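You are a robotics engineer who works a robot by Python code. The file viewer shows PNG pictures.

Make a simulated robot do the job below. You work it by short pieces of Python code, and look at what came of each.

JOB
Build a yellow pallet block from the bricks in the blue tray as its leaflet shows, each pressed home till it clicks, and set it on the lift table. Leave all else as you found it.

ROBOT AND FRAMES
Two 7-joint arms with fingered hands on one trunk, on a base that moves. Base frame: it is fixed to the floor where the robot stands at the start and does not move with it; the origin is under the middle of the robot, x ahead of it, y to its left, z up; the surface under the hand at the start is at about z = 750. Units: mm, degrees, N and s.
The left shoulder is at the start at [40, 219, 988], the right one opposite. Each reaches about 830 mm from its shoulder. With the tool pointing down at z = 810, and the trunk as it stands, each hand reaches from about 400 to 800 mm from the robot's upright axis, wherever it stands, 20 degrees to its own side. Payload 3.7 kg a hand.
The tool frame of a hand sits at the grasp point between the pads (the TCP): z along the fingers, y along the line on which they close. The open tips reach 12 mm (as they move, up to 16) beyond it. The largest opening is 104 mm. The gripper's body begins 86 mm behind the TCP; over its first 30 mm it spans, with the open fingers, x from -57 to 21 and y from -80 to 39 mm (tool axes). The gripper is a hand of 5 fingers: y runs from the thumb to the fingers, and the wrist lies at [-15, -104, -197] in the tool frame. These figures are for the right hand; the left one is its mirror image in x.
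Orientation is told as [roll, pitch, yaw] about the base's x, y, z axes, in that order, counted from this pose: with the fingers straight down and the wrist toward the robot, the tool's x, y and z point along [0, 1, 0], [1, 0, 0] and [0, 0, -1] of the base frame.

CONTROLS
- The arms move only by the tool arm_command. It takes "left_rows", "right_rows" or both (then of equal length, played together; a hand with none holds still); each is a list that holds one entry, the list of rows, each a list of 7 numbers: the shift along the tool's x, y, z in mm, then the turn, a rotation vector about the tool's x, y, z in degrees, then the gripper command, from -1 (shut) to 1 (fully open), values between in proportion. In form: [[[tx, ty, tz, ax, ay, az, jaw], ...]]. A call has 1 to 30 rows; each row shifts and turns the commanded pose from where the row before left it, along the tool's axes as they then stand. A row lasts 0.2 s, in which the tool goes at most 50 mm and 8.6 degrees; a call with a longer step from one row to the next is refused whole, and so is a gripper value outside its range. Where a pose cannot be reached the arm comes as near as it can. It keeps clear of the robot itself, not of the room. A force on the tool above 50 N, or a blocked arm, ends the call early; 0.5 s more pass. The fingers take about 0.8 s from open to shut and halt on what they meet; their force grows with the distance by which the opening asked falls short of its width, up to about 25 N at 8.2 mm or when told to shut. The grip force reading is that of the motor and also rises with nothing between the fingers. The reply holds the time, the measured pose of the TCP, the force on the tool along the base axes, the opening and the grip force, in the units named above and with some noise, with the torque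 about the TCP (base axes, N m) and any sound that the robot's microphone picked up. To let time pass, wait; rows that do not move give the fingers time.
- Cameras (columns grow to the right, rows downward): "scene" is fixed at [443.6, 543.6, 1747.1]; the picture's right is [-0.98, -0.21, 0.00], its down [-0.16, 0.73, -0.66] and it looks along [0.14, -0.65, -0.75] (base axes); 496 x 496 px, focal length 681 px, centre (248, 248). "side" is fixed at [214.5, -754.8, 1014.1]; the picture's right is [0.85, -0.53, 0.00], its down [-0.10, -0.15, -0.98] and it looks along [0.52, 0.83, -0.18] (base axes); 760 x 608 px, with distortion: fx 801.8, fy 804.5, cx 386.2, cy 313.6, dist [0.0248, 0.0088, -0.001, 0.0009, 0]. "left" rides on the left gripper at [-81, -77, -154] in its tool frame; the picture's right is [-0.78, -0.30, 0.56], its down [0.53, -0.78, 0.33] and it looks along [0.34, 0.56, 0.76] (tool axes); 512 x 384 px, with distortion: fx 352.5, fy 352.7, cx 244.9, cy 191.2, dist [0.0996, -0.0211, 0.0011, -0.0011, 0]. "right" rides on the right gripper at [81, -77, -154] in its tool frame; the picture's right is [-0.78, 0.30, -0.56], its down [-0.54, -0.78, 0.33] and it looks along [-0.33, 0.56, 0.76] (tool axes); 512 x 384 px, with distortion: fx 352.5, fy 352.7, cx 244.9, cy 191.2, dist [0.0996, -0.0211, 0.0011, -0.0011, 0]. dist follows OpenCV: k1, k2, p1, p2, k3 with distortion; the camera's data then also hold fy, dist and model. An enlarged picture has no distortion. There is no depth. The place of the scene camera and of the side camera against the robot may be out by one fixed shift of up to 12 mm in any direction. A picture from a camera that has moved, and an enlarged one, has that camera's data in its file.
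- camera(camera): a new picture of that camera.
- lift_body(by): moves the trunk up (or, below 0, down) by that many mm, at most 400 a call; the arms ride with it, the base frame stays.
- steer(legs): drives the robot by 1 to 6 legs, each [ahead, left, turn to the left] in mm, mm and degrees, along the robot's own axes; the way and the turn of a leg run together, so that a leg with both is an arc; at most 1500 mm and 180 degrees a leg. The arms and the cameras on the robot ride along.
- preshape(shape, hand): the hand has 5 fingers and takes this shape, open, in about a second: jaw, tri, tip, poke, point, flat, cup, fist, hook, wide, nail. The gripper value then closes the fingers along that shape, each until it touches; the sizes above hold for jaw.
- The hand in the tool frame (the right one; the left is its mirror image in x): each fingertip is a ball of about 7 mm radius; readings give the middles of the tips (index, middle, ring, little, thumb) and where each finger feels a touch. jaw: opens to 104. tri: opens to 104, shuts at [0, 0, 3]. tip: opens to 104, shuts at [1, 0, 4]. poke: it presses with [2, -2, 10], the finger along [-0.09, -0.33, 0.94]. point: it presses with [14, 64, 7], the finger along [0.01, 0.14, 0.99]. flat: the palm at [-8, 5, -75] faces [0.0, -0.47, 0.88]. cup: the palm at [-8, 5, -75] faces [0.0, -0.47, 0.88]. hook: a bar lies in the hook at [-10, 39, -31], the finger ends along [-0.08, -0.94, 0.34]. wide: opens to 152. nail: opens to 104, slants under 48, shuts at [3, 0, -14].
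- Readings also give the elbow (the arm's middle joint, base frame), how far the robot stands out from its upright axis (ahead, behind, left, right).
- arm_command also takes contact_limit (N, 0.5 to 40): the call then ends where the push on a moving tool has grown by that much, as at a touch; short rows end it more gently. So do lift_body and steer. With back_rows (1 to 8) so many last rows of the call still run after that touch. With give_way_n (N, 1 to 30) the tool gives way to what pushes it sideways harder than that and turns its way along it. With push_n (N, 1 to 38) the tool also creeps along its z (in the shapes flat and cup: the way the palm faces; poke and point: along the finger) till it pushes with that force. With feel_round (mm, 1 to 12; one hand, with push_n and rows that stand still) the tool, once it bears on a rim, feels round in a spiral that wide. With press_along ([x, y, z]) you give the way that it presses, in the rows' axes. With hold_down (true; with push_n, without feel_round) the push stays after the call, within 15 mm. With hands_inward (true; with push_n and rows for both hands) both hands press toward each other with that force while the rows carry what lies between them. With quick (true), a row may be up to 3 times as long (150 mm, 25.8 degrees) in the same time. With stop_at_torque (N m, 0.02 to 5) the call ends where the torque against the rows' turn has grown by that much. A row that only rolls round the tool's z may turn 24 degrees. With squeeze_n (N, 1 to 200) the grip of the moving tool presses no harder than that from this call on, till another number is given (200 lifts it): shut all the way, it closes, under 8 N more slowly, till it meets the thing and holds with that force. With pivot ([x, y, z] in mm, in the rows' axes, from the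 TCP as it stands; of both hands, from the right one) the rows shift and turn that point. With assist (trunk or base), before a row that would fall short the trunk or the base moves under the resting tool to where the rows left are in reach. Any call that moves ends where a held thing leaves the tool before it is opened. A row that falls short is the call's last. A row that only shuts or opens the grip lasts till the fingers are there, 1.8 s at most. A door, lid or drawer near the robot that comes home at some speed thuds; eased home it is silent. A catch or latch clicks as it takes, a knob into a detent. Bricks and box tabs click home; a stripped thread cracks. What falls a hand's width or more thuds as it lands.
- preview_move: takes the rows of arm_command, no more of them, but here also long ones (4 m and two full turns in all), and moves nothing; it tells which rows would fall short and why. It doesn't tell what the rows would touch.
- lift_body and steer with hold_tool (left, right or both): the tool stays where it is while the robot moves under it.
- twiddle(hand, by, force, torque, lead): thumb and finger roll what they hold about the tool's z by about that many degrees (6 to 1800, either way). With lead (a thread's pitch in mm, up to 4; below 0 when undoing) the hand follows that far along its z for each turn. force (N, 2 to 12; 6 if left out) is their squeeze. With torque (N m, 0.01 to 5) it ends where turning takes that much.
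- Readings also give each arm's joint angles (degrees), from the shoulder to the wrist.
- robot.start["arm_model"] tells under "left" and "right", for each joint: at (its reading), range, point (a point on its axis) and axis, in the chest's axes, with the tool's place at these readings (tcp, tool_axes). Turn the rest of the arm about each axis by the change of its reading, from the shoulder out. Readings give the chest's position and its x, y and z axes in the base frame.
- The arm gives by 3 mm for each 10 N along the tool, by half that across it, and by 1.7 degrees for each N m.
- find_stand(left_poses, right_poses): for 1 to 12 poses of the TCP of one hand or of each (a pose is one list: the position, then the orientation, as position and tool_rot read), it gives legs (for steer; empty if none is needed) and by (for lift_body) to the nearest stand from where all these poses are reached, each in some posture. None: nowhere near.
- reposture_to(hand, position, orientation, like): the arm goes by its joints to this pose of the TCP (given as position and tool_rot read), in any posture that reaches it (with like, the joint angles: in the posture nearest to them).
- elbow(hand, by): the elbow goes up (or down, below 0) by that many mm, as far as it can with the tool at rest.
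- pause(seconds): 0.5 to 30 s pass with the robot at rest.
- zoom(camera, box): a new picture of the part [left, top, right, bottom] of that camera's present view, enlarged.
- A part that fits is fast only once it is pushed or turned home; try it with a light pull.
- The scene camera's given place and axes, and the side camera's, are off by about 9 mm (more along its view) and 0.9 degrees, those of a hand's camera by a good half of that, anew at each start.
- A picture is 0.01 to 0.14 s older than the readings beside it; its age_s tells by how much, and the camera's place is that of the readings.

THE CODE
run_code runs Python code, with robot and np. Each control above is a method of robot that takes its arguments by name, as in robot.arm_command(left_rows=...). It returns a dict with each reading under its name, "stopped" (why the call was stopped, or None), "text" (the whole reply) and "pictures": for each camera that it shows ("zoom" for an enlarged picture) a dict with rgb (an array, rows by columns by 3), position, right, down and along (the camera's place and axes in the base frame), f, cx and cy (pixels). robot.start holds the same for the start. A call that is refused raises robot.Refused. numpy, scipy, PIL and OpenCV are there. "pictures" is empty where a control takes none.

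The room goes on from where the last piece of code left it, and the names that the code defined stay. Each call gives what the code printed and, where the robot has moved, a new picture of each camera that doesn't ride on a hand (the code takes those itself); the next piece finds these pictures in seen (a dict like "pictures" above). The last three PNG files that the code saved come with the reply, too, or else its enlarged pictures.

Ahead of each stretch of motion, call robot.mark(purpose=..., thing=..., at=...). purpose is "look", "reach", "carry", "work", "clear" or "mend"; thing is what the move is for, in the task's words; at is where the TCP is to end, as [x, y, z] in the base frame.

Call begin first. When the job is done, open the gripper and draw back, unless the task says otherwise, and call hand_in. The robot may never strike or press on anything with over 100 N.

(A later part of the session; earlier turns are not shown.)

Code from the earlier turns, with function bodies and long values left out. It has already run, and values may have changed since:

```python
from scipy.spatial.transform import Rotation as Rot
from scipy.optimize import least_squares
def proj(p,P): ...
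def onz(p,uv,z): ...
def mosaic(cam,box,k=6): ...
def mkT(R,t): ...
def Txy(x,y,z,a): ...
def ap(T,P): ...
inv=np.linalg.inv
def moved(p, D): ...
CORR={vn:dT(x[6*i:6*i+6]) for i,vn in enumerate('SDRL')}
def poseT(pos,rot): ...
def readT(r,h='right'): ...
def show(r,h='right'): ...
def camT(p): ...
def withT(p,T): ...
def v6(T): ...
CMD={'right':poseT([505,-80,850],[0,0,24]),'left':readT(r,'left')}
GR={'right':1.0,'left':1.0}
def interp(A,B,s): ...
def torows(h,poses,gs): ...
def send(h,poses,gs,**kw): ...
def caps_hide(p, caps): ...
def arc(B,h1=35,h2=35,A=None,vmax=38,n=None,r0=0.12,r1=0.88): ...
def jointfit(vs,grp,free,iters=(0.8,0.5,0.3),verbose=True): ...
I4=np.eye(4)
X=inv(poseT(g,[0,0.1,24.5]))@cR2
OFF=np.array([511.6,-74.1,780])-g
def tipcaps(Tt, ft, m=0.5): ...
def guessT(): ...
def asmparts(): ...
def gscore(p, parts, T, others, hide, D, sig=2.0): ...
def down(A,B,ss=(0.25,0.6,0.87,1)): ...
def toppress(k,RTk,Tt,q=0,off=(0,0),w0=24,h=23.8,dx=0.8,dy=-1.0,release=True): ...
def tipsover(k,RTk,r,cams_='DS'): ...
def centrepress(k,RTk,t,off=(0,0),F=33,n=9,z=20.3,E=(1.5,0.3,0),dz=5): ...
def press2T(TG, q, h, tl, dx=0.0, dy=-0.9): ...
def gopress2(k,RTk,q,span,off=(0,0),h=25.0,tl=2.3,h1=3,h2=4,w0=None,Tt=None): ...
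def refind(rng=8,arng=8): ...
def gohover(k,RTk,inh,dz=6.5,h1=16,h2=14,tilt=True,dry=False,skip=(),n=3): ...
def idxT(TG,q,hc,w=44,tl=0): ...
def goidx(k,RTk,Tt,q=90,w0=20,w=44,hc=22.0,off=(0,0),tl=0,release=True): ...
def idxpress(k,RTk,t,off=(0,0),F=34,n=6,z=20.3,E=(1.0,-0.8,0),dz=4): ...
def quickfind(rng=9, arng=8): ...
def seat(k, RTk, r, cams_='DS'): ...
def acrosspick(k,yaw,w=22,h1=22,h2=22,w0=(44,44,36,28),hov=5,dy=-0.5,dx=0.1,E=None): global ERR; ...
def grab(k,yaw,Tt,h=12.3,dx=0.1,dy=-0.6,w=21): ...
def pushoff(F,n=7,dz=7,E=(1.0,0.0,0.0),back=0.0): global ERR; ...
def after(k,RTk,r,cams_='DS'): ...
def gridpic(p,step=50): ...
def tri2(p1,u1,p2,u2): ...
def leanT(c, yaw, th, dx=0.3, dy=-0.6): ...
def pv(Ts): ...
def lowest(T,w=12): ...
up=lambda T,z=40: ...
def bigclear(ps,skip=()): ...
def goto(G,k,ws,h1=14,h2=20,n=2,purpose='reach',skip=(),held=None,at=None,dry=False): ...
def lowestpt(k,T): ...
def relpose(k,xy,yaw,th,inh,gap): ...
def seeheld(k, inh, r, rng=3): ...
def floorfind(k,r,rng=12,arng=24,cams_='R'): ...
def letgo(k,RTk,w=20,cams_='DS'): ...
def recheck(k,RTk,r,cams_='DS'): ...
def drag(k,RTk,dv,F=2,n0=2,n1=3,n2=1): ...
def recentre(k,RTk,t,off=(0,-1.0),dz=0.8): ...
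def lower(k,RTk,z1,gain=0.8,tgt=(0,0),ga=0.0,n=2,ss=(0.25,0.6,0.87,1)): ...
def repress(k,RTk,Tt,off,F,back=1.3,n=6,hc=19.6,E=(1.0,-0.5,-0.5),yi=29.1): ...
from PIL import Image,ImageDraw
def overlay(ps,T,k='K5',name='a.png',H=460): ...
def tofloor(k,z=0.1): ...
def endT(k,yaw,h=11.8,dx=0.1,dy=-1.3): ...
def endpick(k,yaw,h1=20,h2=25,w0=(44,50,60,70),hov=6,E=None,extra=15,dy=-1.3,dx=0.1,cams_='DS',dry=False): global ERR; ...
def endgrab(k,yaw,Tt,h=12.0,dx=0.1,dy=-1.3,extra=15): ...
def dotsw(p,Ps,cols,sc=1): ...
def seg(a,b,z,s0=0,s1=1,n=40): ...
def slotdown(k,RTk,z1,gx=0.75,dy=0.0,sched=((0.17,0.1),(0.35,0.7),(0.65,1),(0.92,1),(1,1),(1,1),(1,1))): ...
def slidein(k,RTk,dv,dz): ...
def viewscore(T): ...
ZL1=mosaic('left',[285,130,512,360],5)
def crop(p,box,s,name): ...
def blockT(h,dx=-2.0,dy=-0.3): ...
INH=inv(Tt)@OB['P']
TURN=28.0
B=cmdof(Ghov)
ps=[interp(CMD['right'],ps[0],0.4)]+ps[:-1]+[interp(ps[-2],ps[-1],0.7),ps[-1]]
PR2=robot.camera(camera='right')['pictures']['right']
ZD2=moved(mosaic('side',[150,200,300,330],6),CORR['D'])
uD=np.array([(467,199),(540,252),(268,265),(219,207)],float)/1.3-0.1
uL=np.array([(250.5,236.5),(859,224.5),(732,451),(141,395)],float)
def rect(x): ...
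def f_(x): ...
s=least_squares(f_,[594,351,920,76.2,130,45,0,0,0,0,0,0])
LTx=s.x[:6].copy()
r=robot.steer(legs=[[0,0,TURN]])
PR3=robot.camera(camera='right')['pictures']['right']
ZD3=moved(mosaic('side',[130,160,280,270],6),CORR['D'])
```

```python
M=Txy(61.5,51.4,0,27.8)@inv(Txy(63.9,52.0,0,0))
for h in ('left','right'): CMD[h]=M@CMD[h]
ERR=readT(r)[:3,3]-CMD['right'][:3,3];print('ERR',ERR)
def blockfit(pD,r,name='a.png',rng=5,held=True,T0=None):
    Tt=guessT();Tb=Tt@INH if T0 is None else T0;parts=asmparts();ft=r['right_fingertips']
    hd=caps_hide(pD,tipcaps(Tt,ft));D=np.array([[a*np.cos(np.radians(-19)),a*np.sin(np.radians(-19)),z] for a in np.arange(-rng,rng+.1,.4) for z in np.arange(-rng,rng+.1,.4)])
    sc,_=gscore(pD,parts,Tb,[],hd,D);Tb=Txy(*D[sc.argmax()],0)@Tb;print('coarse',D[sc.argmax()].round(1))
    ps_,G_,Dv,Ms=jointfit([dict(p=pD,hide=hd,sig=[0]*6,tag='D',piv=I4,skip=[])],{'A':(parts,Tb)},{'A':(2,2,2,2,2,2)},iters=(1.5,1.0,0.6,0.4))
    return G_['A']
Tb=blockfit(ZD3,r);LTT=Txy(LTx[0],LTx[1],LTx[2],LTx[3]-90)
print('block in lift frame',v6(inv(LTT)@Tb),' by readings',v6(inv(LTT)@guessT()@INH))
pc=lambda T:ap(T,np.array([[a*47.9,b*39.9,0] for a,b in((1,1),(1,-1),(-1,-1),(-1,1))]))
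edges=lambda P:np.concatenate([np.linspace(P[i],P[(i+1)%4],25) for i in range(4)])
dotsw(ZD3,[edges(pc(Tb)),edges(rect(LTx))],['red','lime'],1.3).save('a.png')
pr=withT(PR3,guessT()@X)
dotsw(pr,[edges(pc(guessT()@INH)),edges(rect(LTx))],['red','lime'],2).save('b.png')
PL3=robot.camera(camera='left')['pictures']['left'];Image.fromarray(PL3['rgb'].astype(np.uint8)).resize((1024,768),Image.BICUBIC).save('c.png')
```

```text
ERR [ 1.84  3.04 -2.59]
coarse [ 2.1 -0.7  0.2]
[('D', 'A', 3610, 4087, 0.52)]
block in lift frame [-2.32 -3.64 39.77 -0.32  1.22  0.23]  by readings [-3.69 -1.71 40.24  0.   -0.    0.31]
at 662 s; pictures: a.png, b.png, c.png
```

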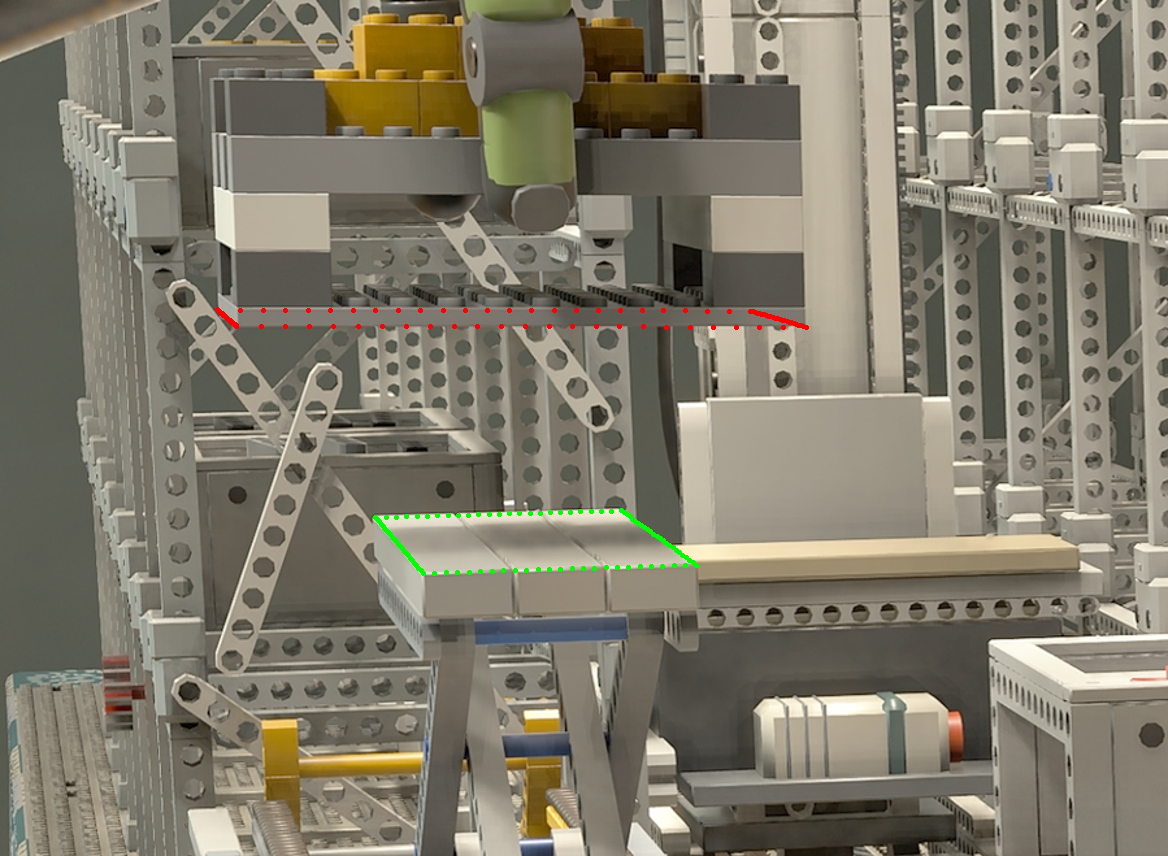

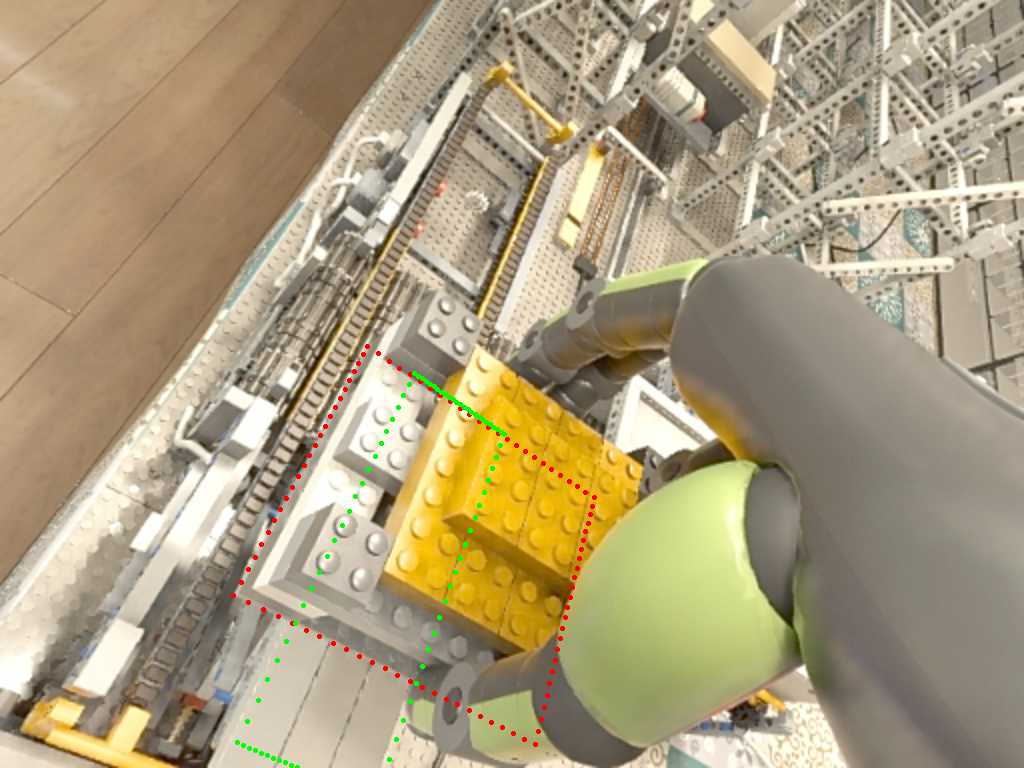

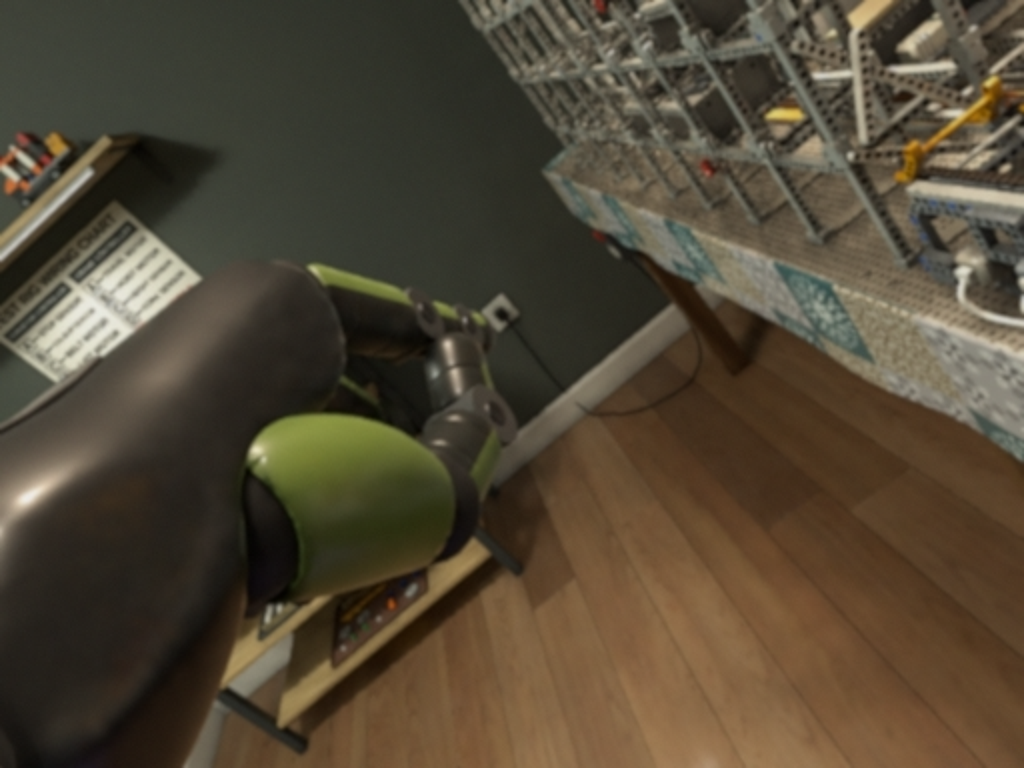

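```python
print(ap(inv(LTT),onz(pr,np.array([(106,383.5),(193,383.5)]),LTx[2])).round(1))
def blockto(Tb,off,ss,n=2,gain=0.8,rot=True):
    goal=LTT@Txy(*off,0);A=CMD['right']
    R=goal[:3,:3]@Tb[:3,:3].T if rot else np.eye(3);d=goal[:3,3]-Tb[:3,3];d[:2]*=gain
    c=Tb[:3,3]+OFF-ERR;Bq=mkT(R@A[:3,:3],c+R@(A[:3,3]-c)+d)
    robot.mark(purpose='carry',thing='yellow pallet block',at=Bq[:3,3].tolist())
    return send('right',down(A,Bq,ss)+[Bq]*n,GR['right'])
r=blockto(Tb,(0,-5,5.0),(0.12,0.38,0.66,0.88,1))
ERR=readT(r)[:3,3]-CMD['right'][:3,3];INH2=INH.copy()
ZD4=moved(mosaic('side',[140,170,265,270],6),CORR['D'])
Tb=blockfit(ZD4,r);print('block in lift frame',v6(inv(LTT)@Tb))
dotsw(ZD4,[edges(pc(Tb)),edges(rect(LTx))],['red','lime'],1.5).save('a.png')
```

```text
[[-25.8 -72.7   0. ]
 [ 22.8 -57.2   0. ]]
t 664.0 pos [594.2, 349.5, 956.0] rot [-1.6, -0.4, 75.8] F [0.5, 0.8, -1.4] Tq [-0.01, 0.02, 0.0] w 73.4 gf 7.9 stopped: None
    {'left_mean force': [0.13, 0.17, -0.2], 'right_mean force': [0.31, 0.36, -0.95], 'right_touch': [[7.8, 39.4, 3.5], [-9.1, 40.1, 3.4], None, None, [-0.3, -39.5, 3.5]], "right joints allow a turn about the tool's z of": [100.0, -30.0]}
coarse [ 3.2 -1.1 -1. ]
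[('D', 'A', 3111, 3796, 0.59)]
block in lift frame [ 0.81 -2.29  5.03  0.41 -1.79  0.21]
at 664 s; pictures: scene, side, a.png
```

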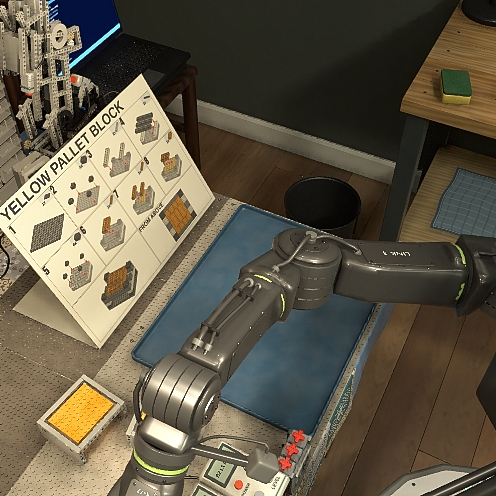

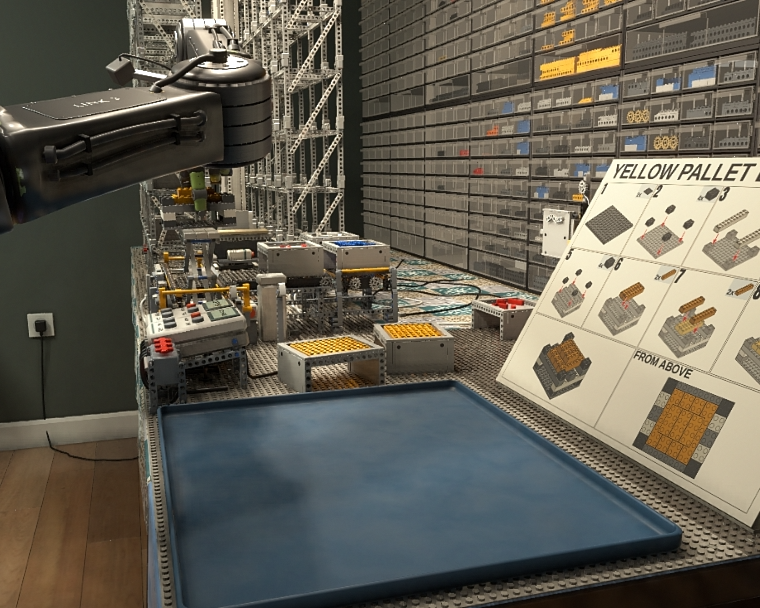

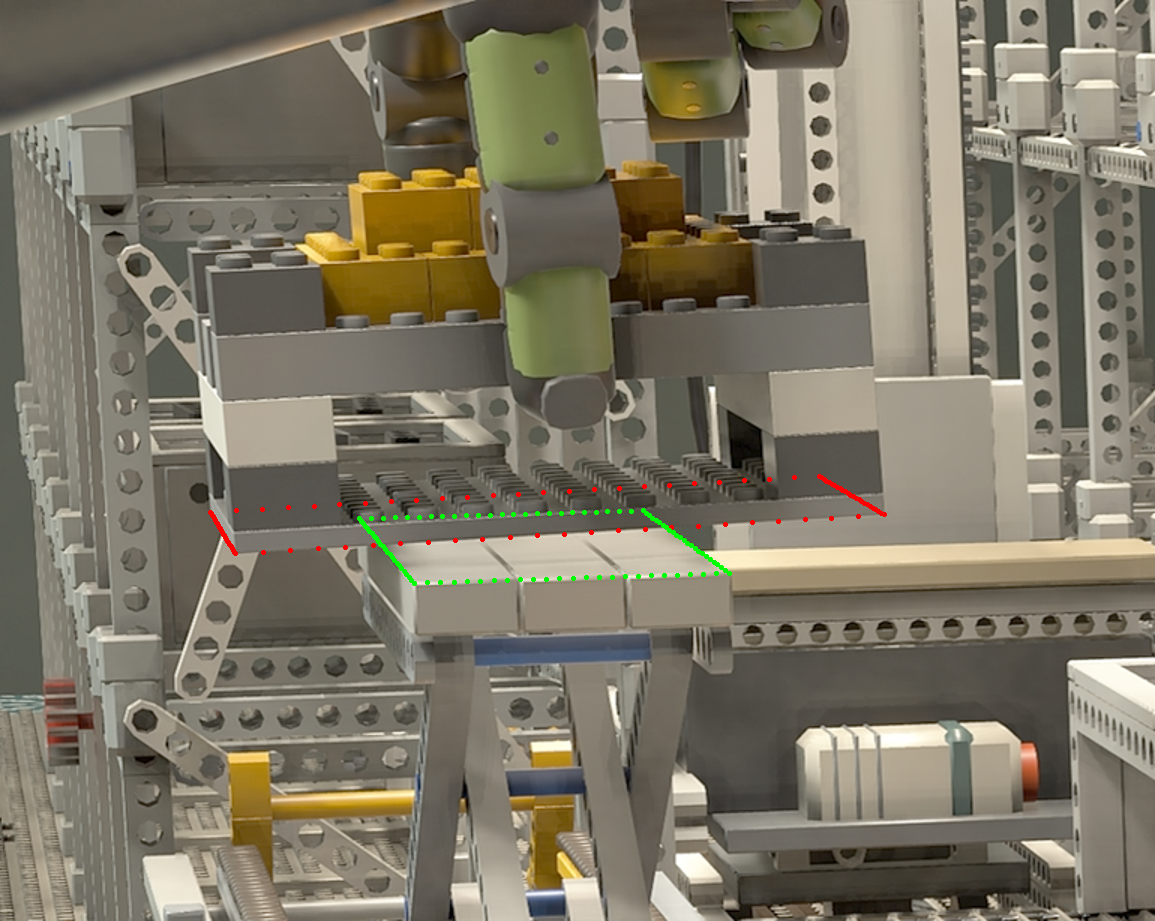

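```python
Tb2=Tb@mkT(Rot.from_rotvec(np.radians([0,0.5,0])).as_matrix(),[0,0,0])
r=blockto(Tb2,(0.3,-3.5,-0.2),(0.25,0.55,0.8,0.95,1),n=3,gain=0.7)
ERR=readT(r)[:3,3]-CMD['right'][:3,3]
ZD5=moved(mosaic('side',[140,170,265,270],6),CORR['D'])
Tb=blockfit(ZD5,r);print('block in lift frame',v6(inv(LTT)@Tb))
dotsw(ZD5,[edges(pc(Tb))[::3],edges(rect(LTx))[::3]],['red','lime'],1.5).save('a.png')
```

```text
t 665.7 pos [596.1, 348.5, 949.7] rot [-0.5, 0.4, 75.5] F [0.2, -0.2, 0.3] Tq [0.02, -0.01, 0.0] w 73.4 gf 7.8 stopped: None
    {'left_mean force': [-0.31, -0.11, 0.1], 'right_mean force': [0.4, -0.05, 0.68], 'right_touch': [[8.8, 39.9, 4.0], [-9.2, 40.7, 2.7], None, None, [0.1, -40.1, 2.8]], "right joints allow a turn about the tool's z of": [100.0, -30.0]}
coarse [ 1.7 -0.6  1. ]
[('D', 'A', 3078, 3784, 0.61)]
block in lift frame [ 0.33 -3.01  0.71  0.05  0.05 -0.19]
at 666 s; pictures: scene, side, a.png
```

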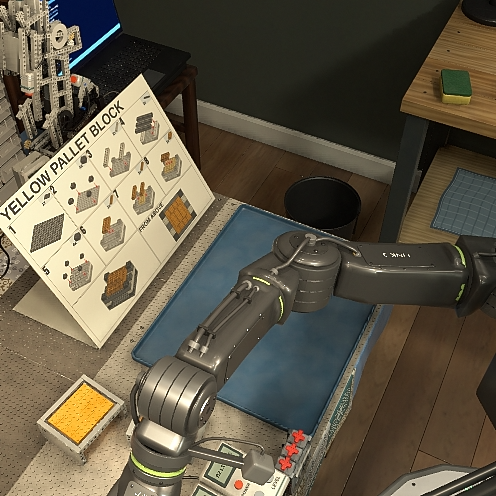

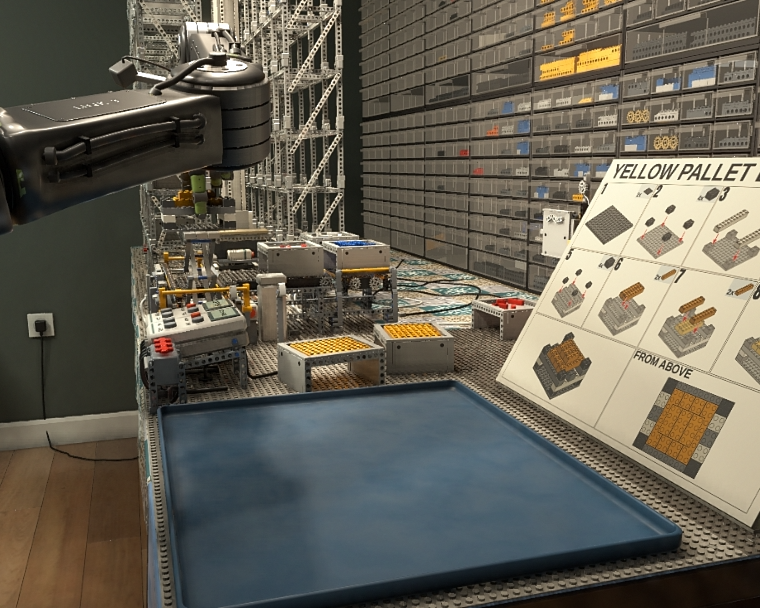

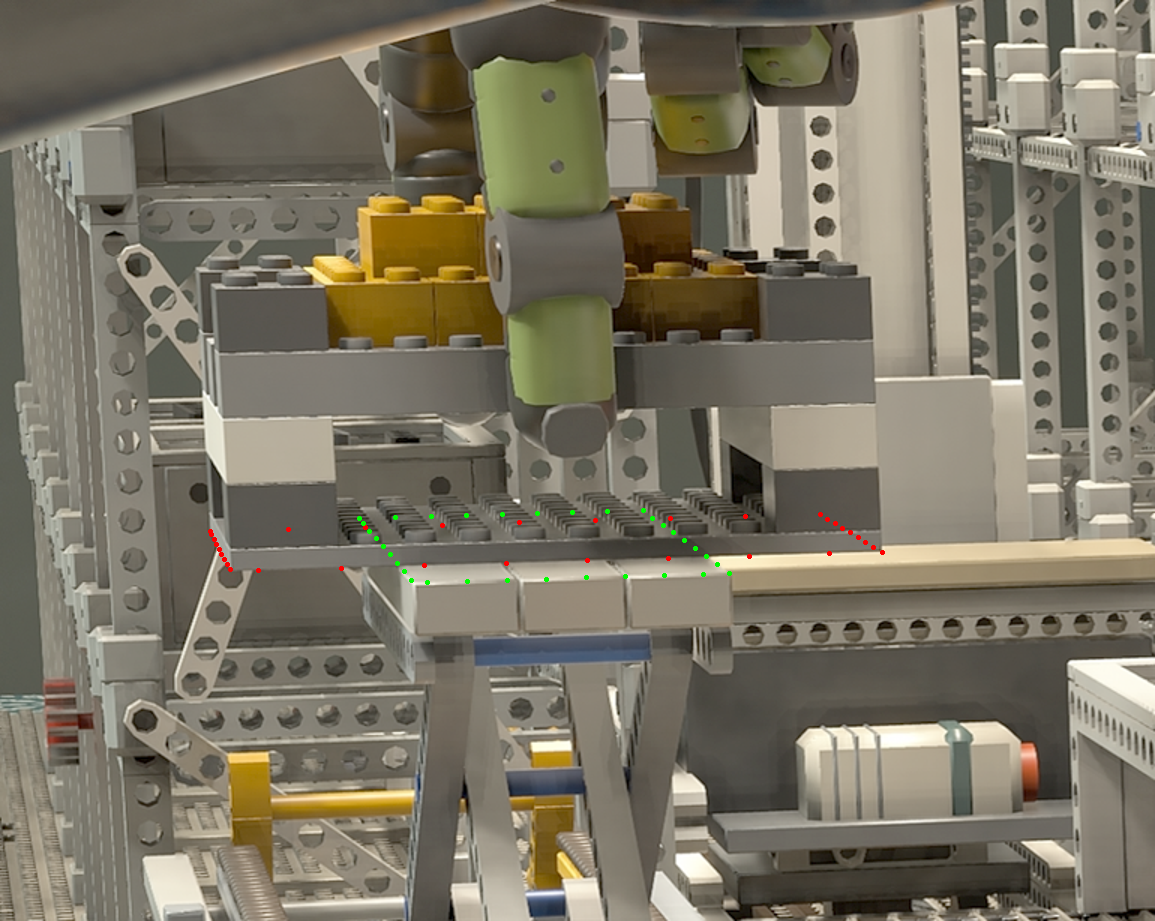

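```python
A=CMD['right'];Bq=poseT([505,150,1040],[0,0,62])
ps=[Txy(0,0,z,0)@A for z in (8,28,52)]+arc(Bq,A=Txy(0,0,52,0)@A,h1=45,h2=0,vmax=36)
print([np.round(p[:3,3]).tolist() for p in ps])
t=robot.preview_move(right_rows=[torows('right',ps,[1]*len(ps))])['text'].split('\n')[0];print(t);assert t.startswith('every')
robot.mark(purpose='clear',thing='yellow pallet block',at=Bq[:3,3].tolist())
r=send('right',[A],1.0);print(r['right_fingertips']);assert not r.get('right_touch')
r=send('right',ps+[Bq],1.0)
ZD6=moved(mosaic('side',[140,170,265,270],6),CORR['D'])
PR6=robot.camera(camera='right')['pictures']['right'];Image.fromarray(PR6['rgb'].astype(np.uint8)).resize((1024,768),Image.BICUBIC).save('b.png')
crop(ZD6,(0,0,ZD6['rgb'].shape[1],ZD6['rgb'].shape[0]),1.5,'a.png')
```

```text
[[593.0, 345.0, 961.0], [593.0, 345.0, 981.0], [593.0, 345.0, 1005.0], [592.0, 343.0, 1019.0], [588.0, 335.0, 1030.0], [579.0, 313.0, 1039.0], [565.0, 284.0, 1043.0], [552.0, 254.0, 1045.0], [539.0, 225.0, 1045.0], [526.0, 196.0, 1044.0], [514.0, 171.0, 1042.0], [505.0, 150.0, 1040.0]]
every row is in reach
t 670.9 pos [596.0, 348.5, 949.5] rot [-0.5, 0.5, 75.5] F [0.1, -0.7, 0.0] Tq [-0.01, 0.0, -0.02] w 98.1 gf 0.0 stopped: None
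    {'left_mean force': [0.02, 0.03, 0.0], 'right_mean force': [-0.16, 0.02, 0.11], "right joints allow a turn about the tool's z of": [100.0, -30.0]}
[[8.5, 59.1, 3.4], [-9.2, 58.5, 3.6], [-25.9, -6.6, -55.0], [-35.7, -7.3, -61.9], [-0.1, -58.7, 0.5]]
t 674.7 pos [507.8, 154.3, 1037.3] rot [-0.1, 0.1, 62.1] F [-0.4, -0.9, -0.5] Tq [-0.01, -0.01, 0.04] w 98.1 gf 0.1 stopped: None
    {"right joints allow a turn about the tool's z of": [150.0, -110.0]}
at 676 s; pictures: scene, side, b.png, a.png
```

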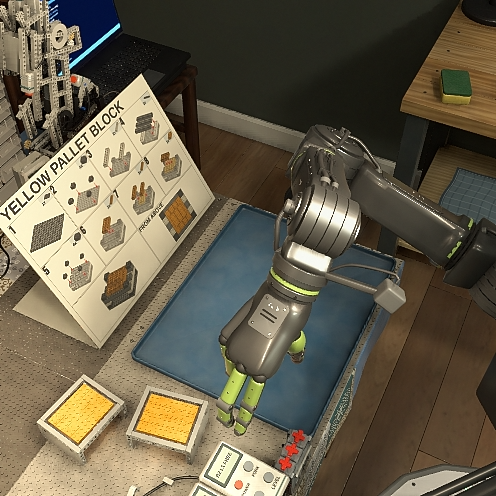

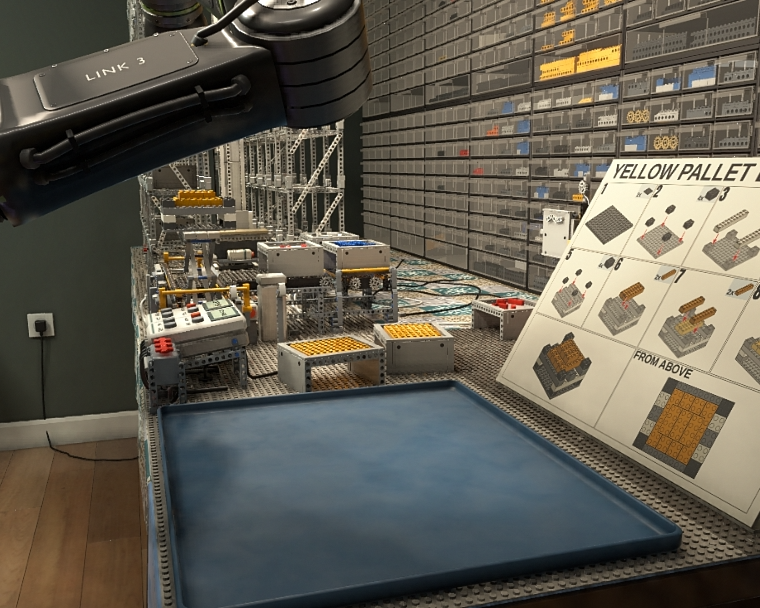

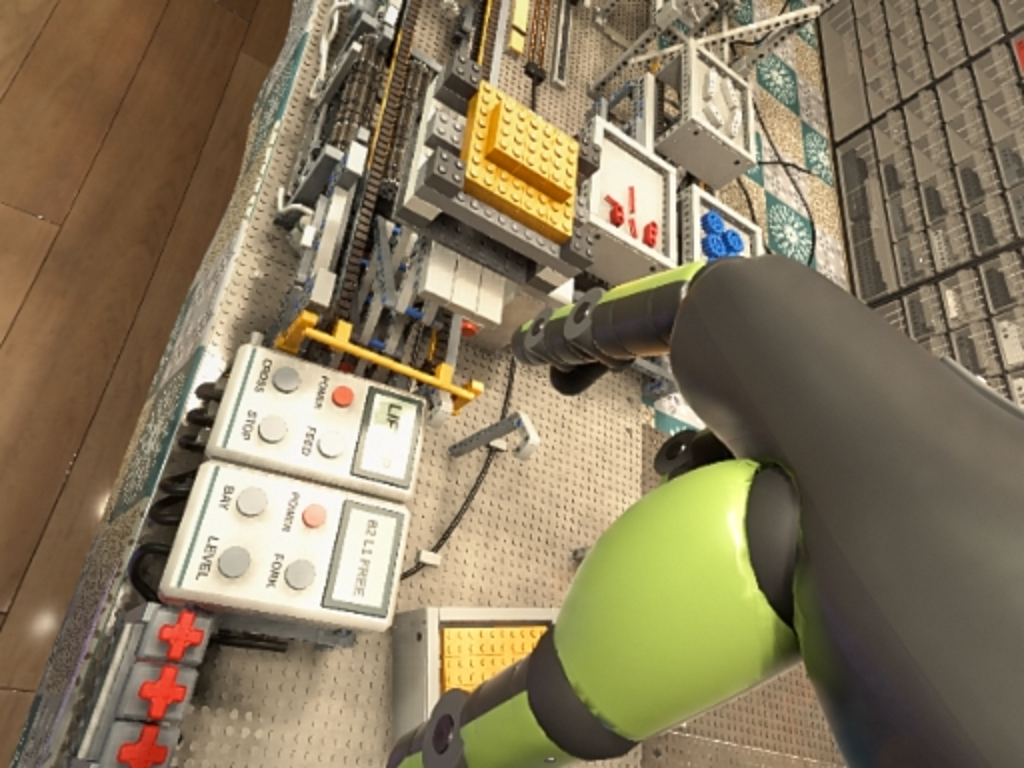

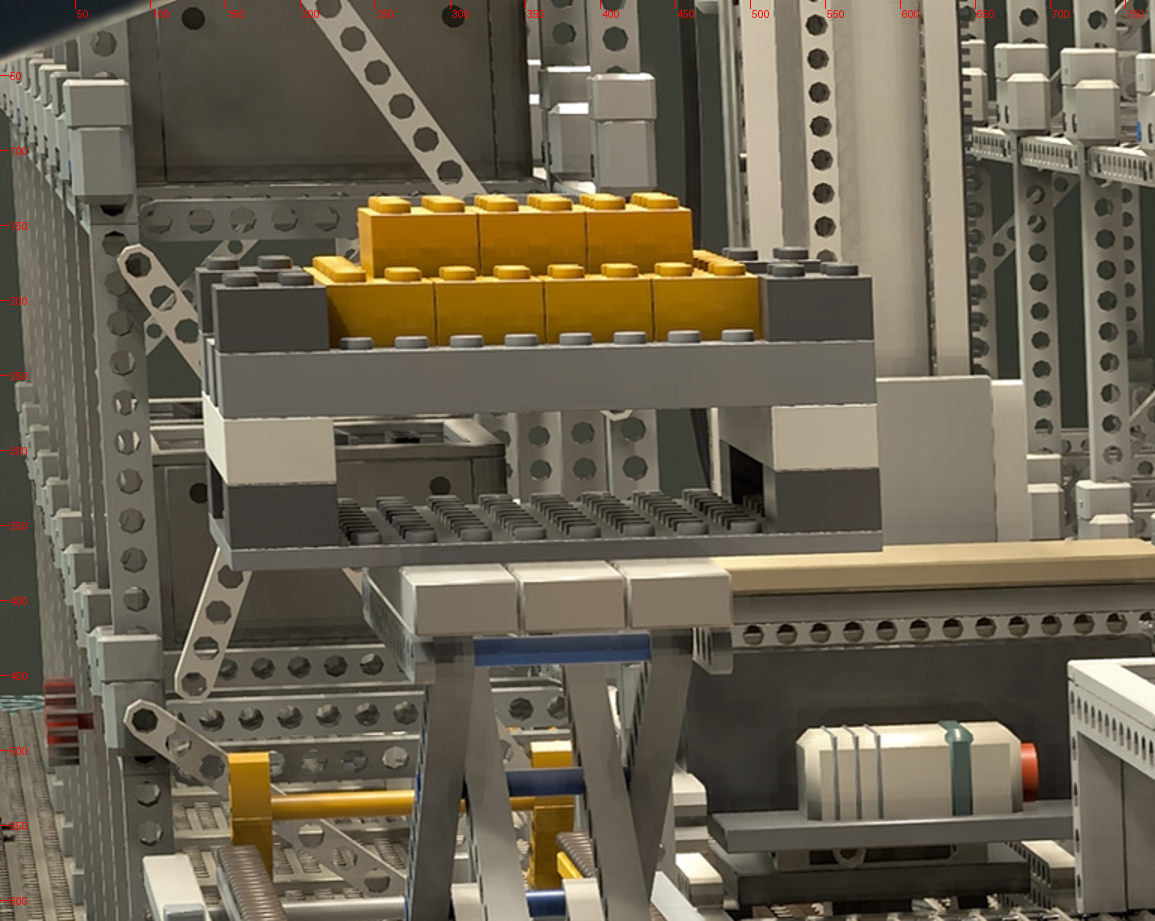

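```python
from PIL import Image
a = robot.camera(camera="scene")
b = robot.camera(camera="side")
Image.fromarray(np.asarray(a["pictures"]["scene"]["rgb"]).astype(np.uint8)).resize((992,992)).save("final_scene.png")
Image.fromarray(np.asarray(b["pictures"]["side"]["rgb"]).astype(np.uint8)).save("final_side.png")
print(b["text"][:1500])
```

```text
taken
at 678 s; pictures: final_scene.png, final_side.png
```

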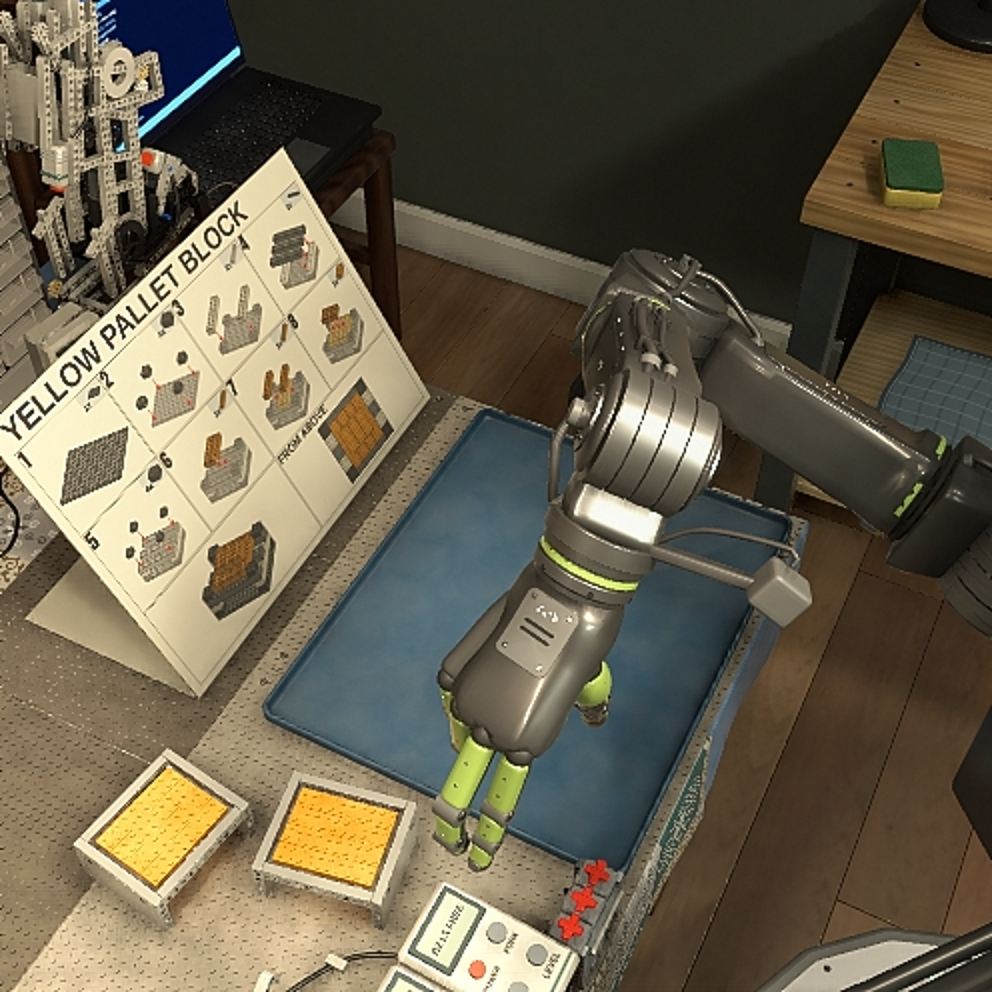

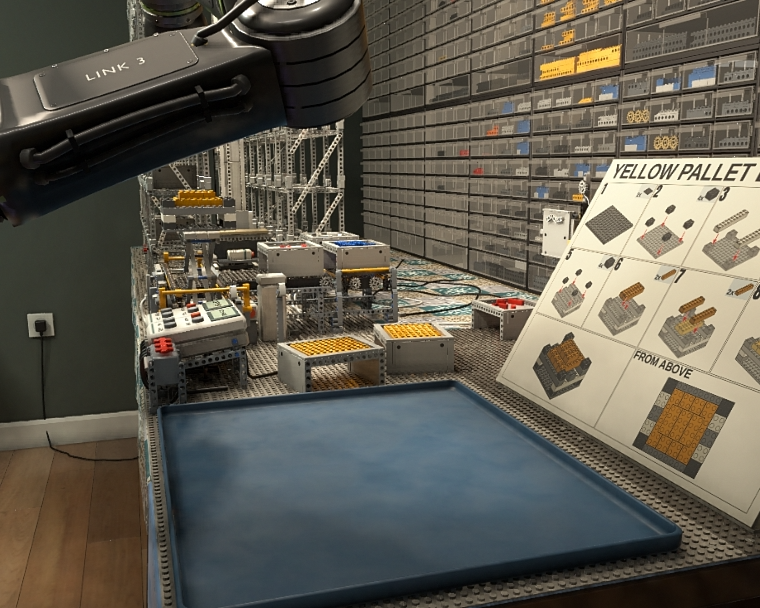

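```python
z = robot.zoom(camera="side", box=[130,165,290,293])
Image.fromarray(np.asarray(z["pictures"]["zoom"]["rgb"]).astype(np.uint8)).save("final_zoom.png")
```

```text
at 680 s; pictures: final_zoom.png
```

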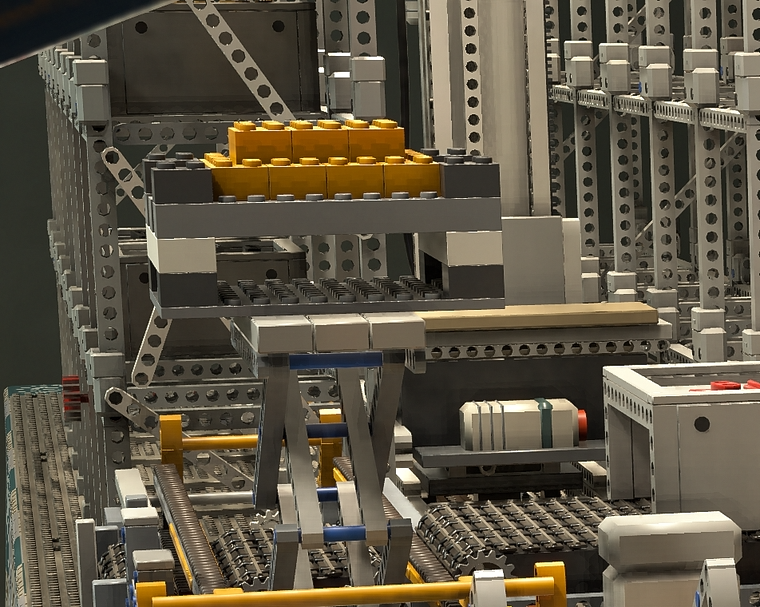

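Request:
hand_in()

```text
Handed in.
```

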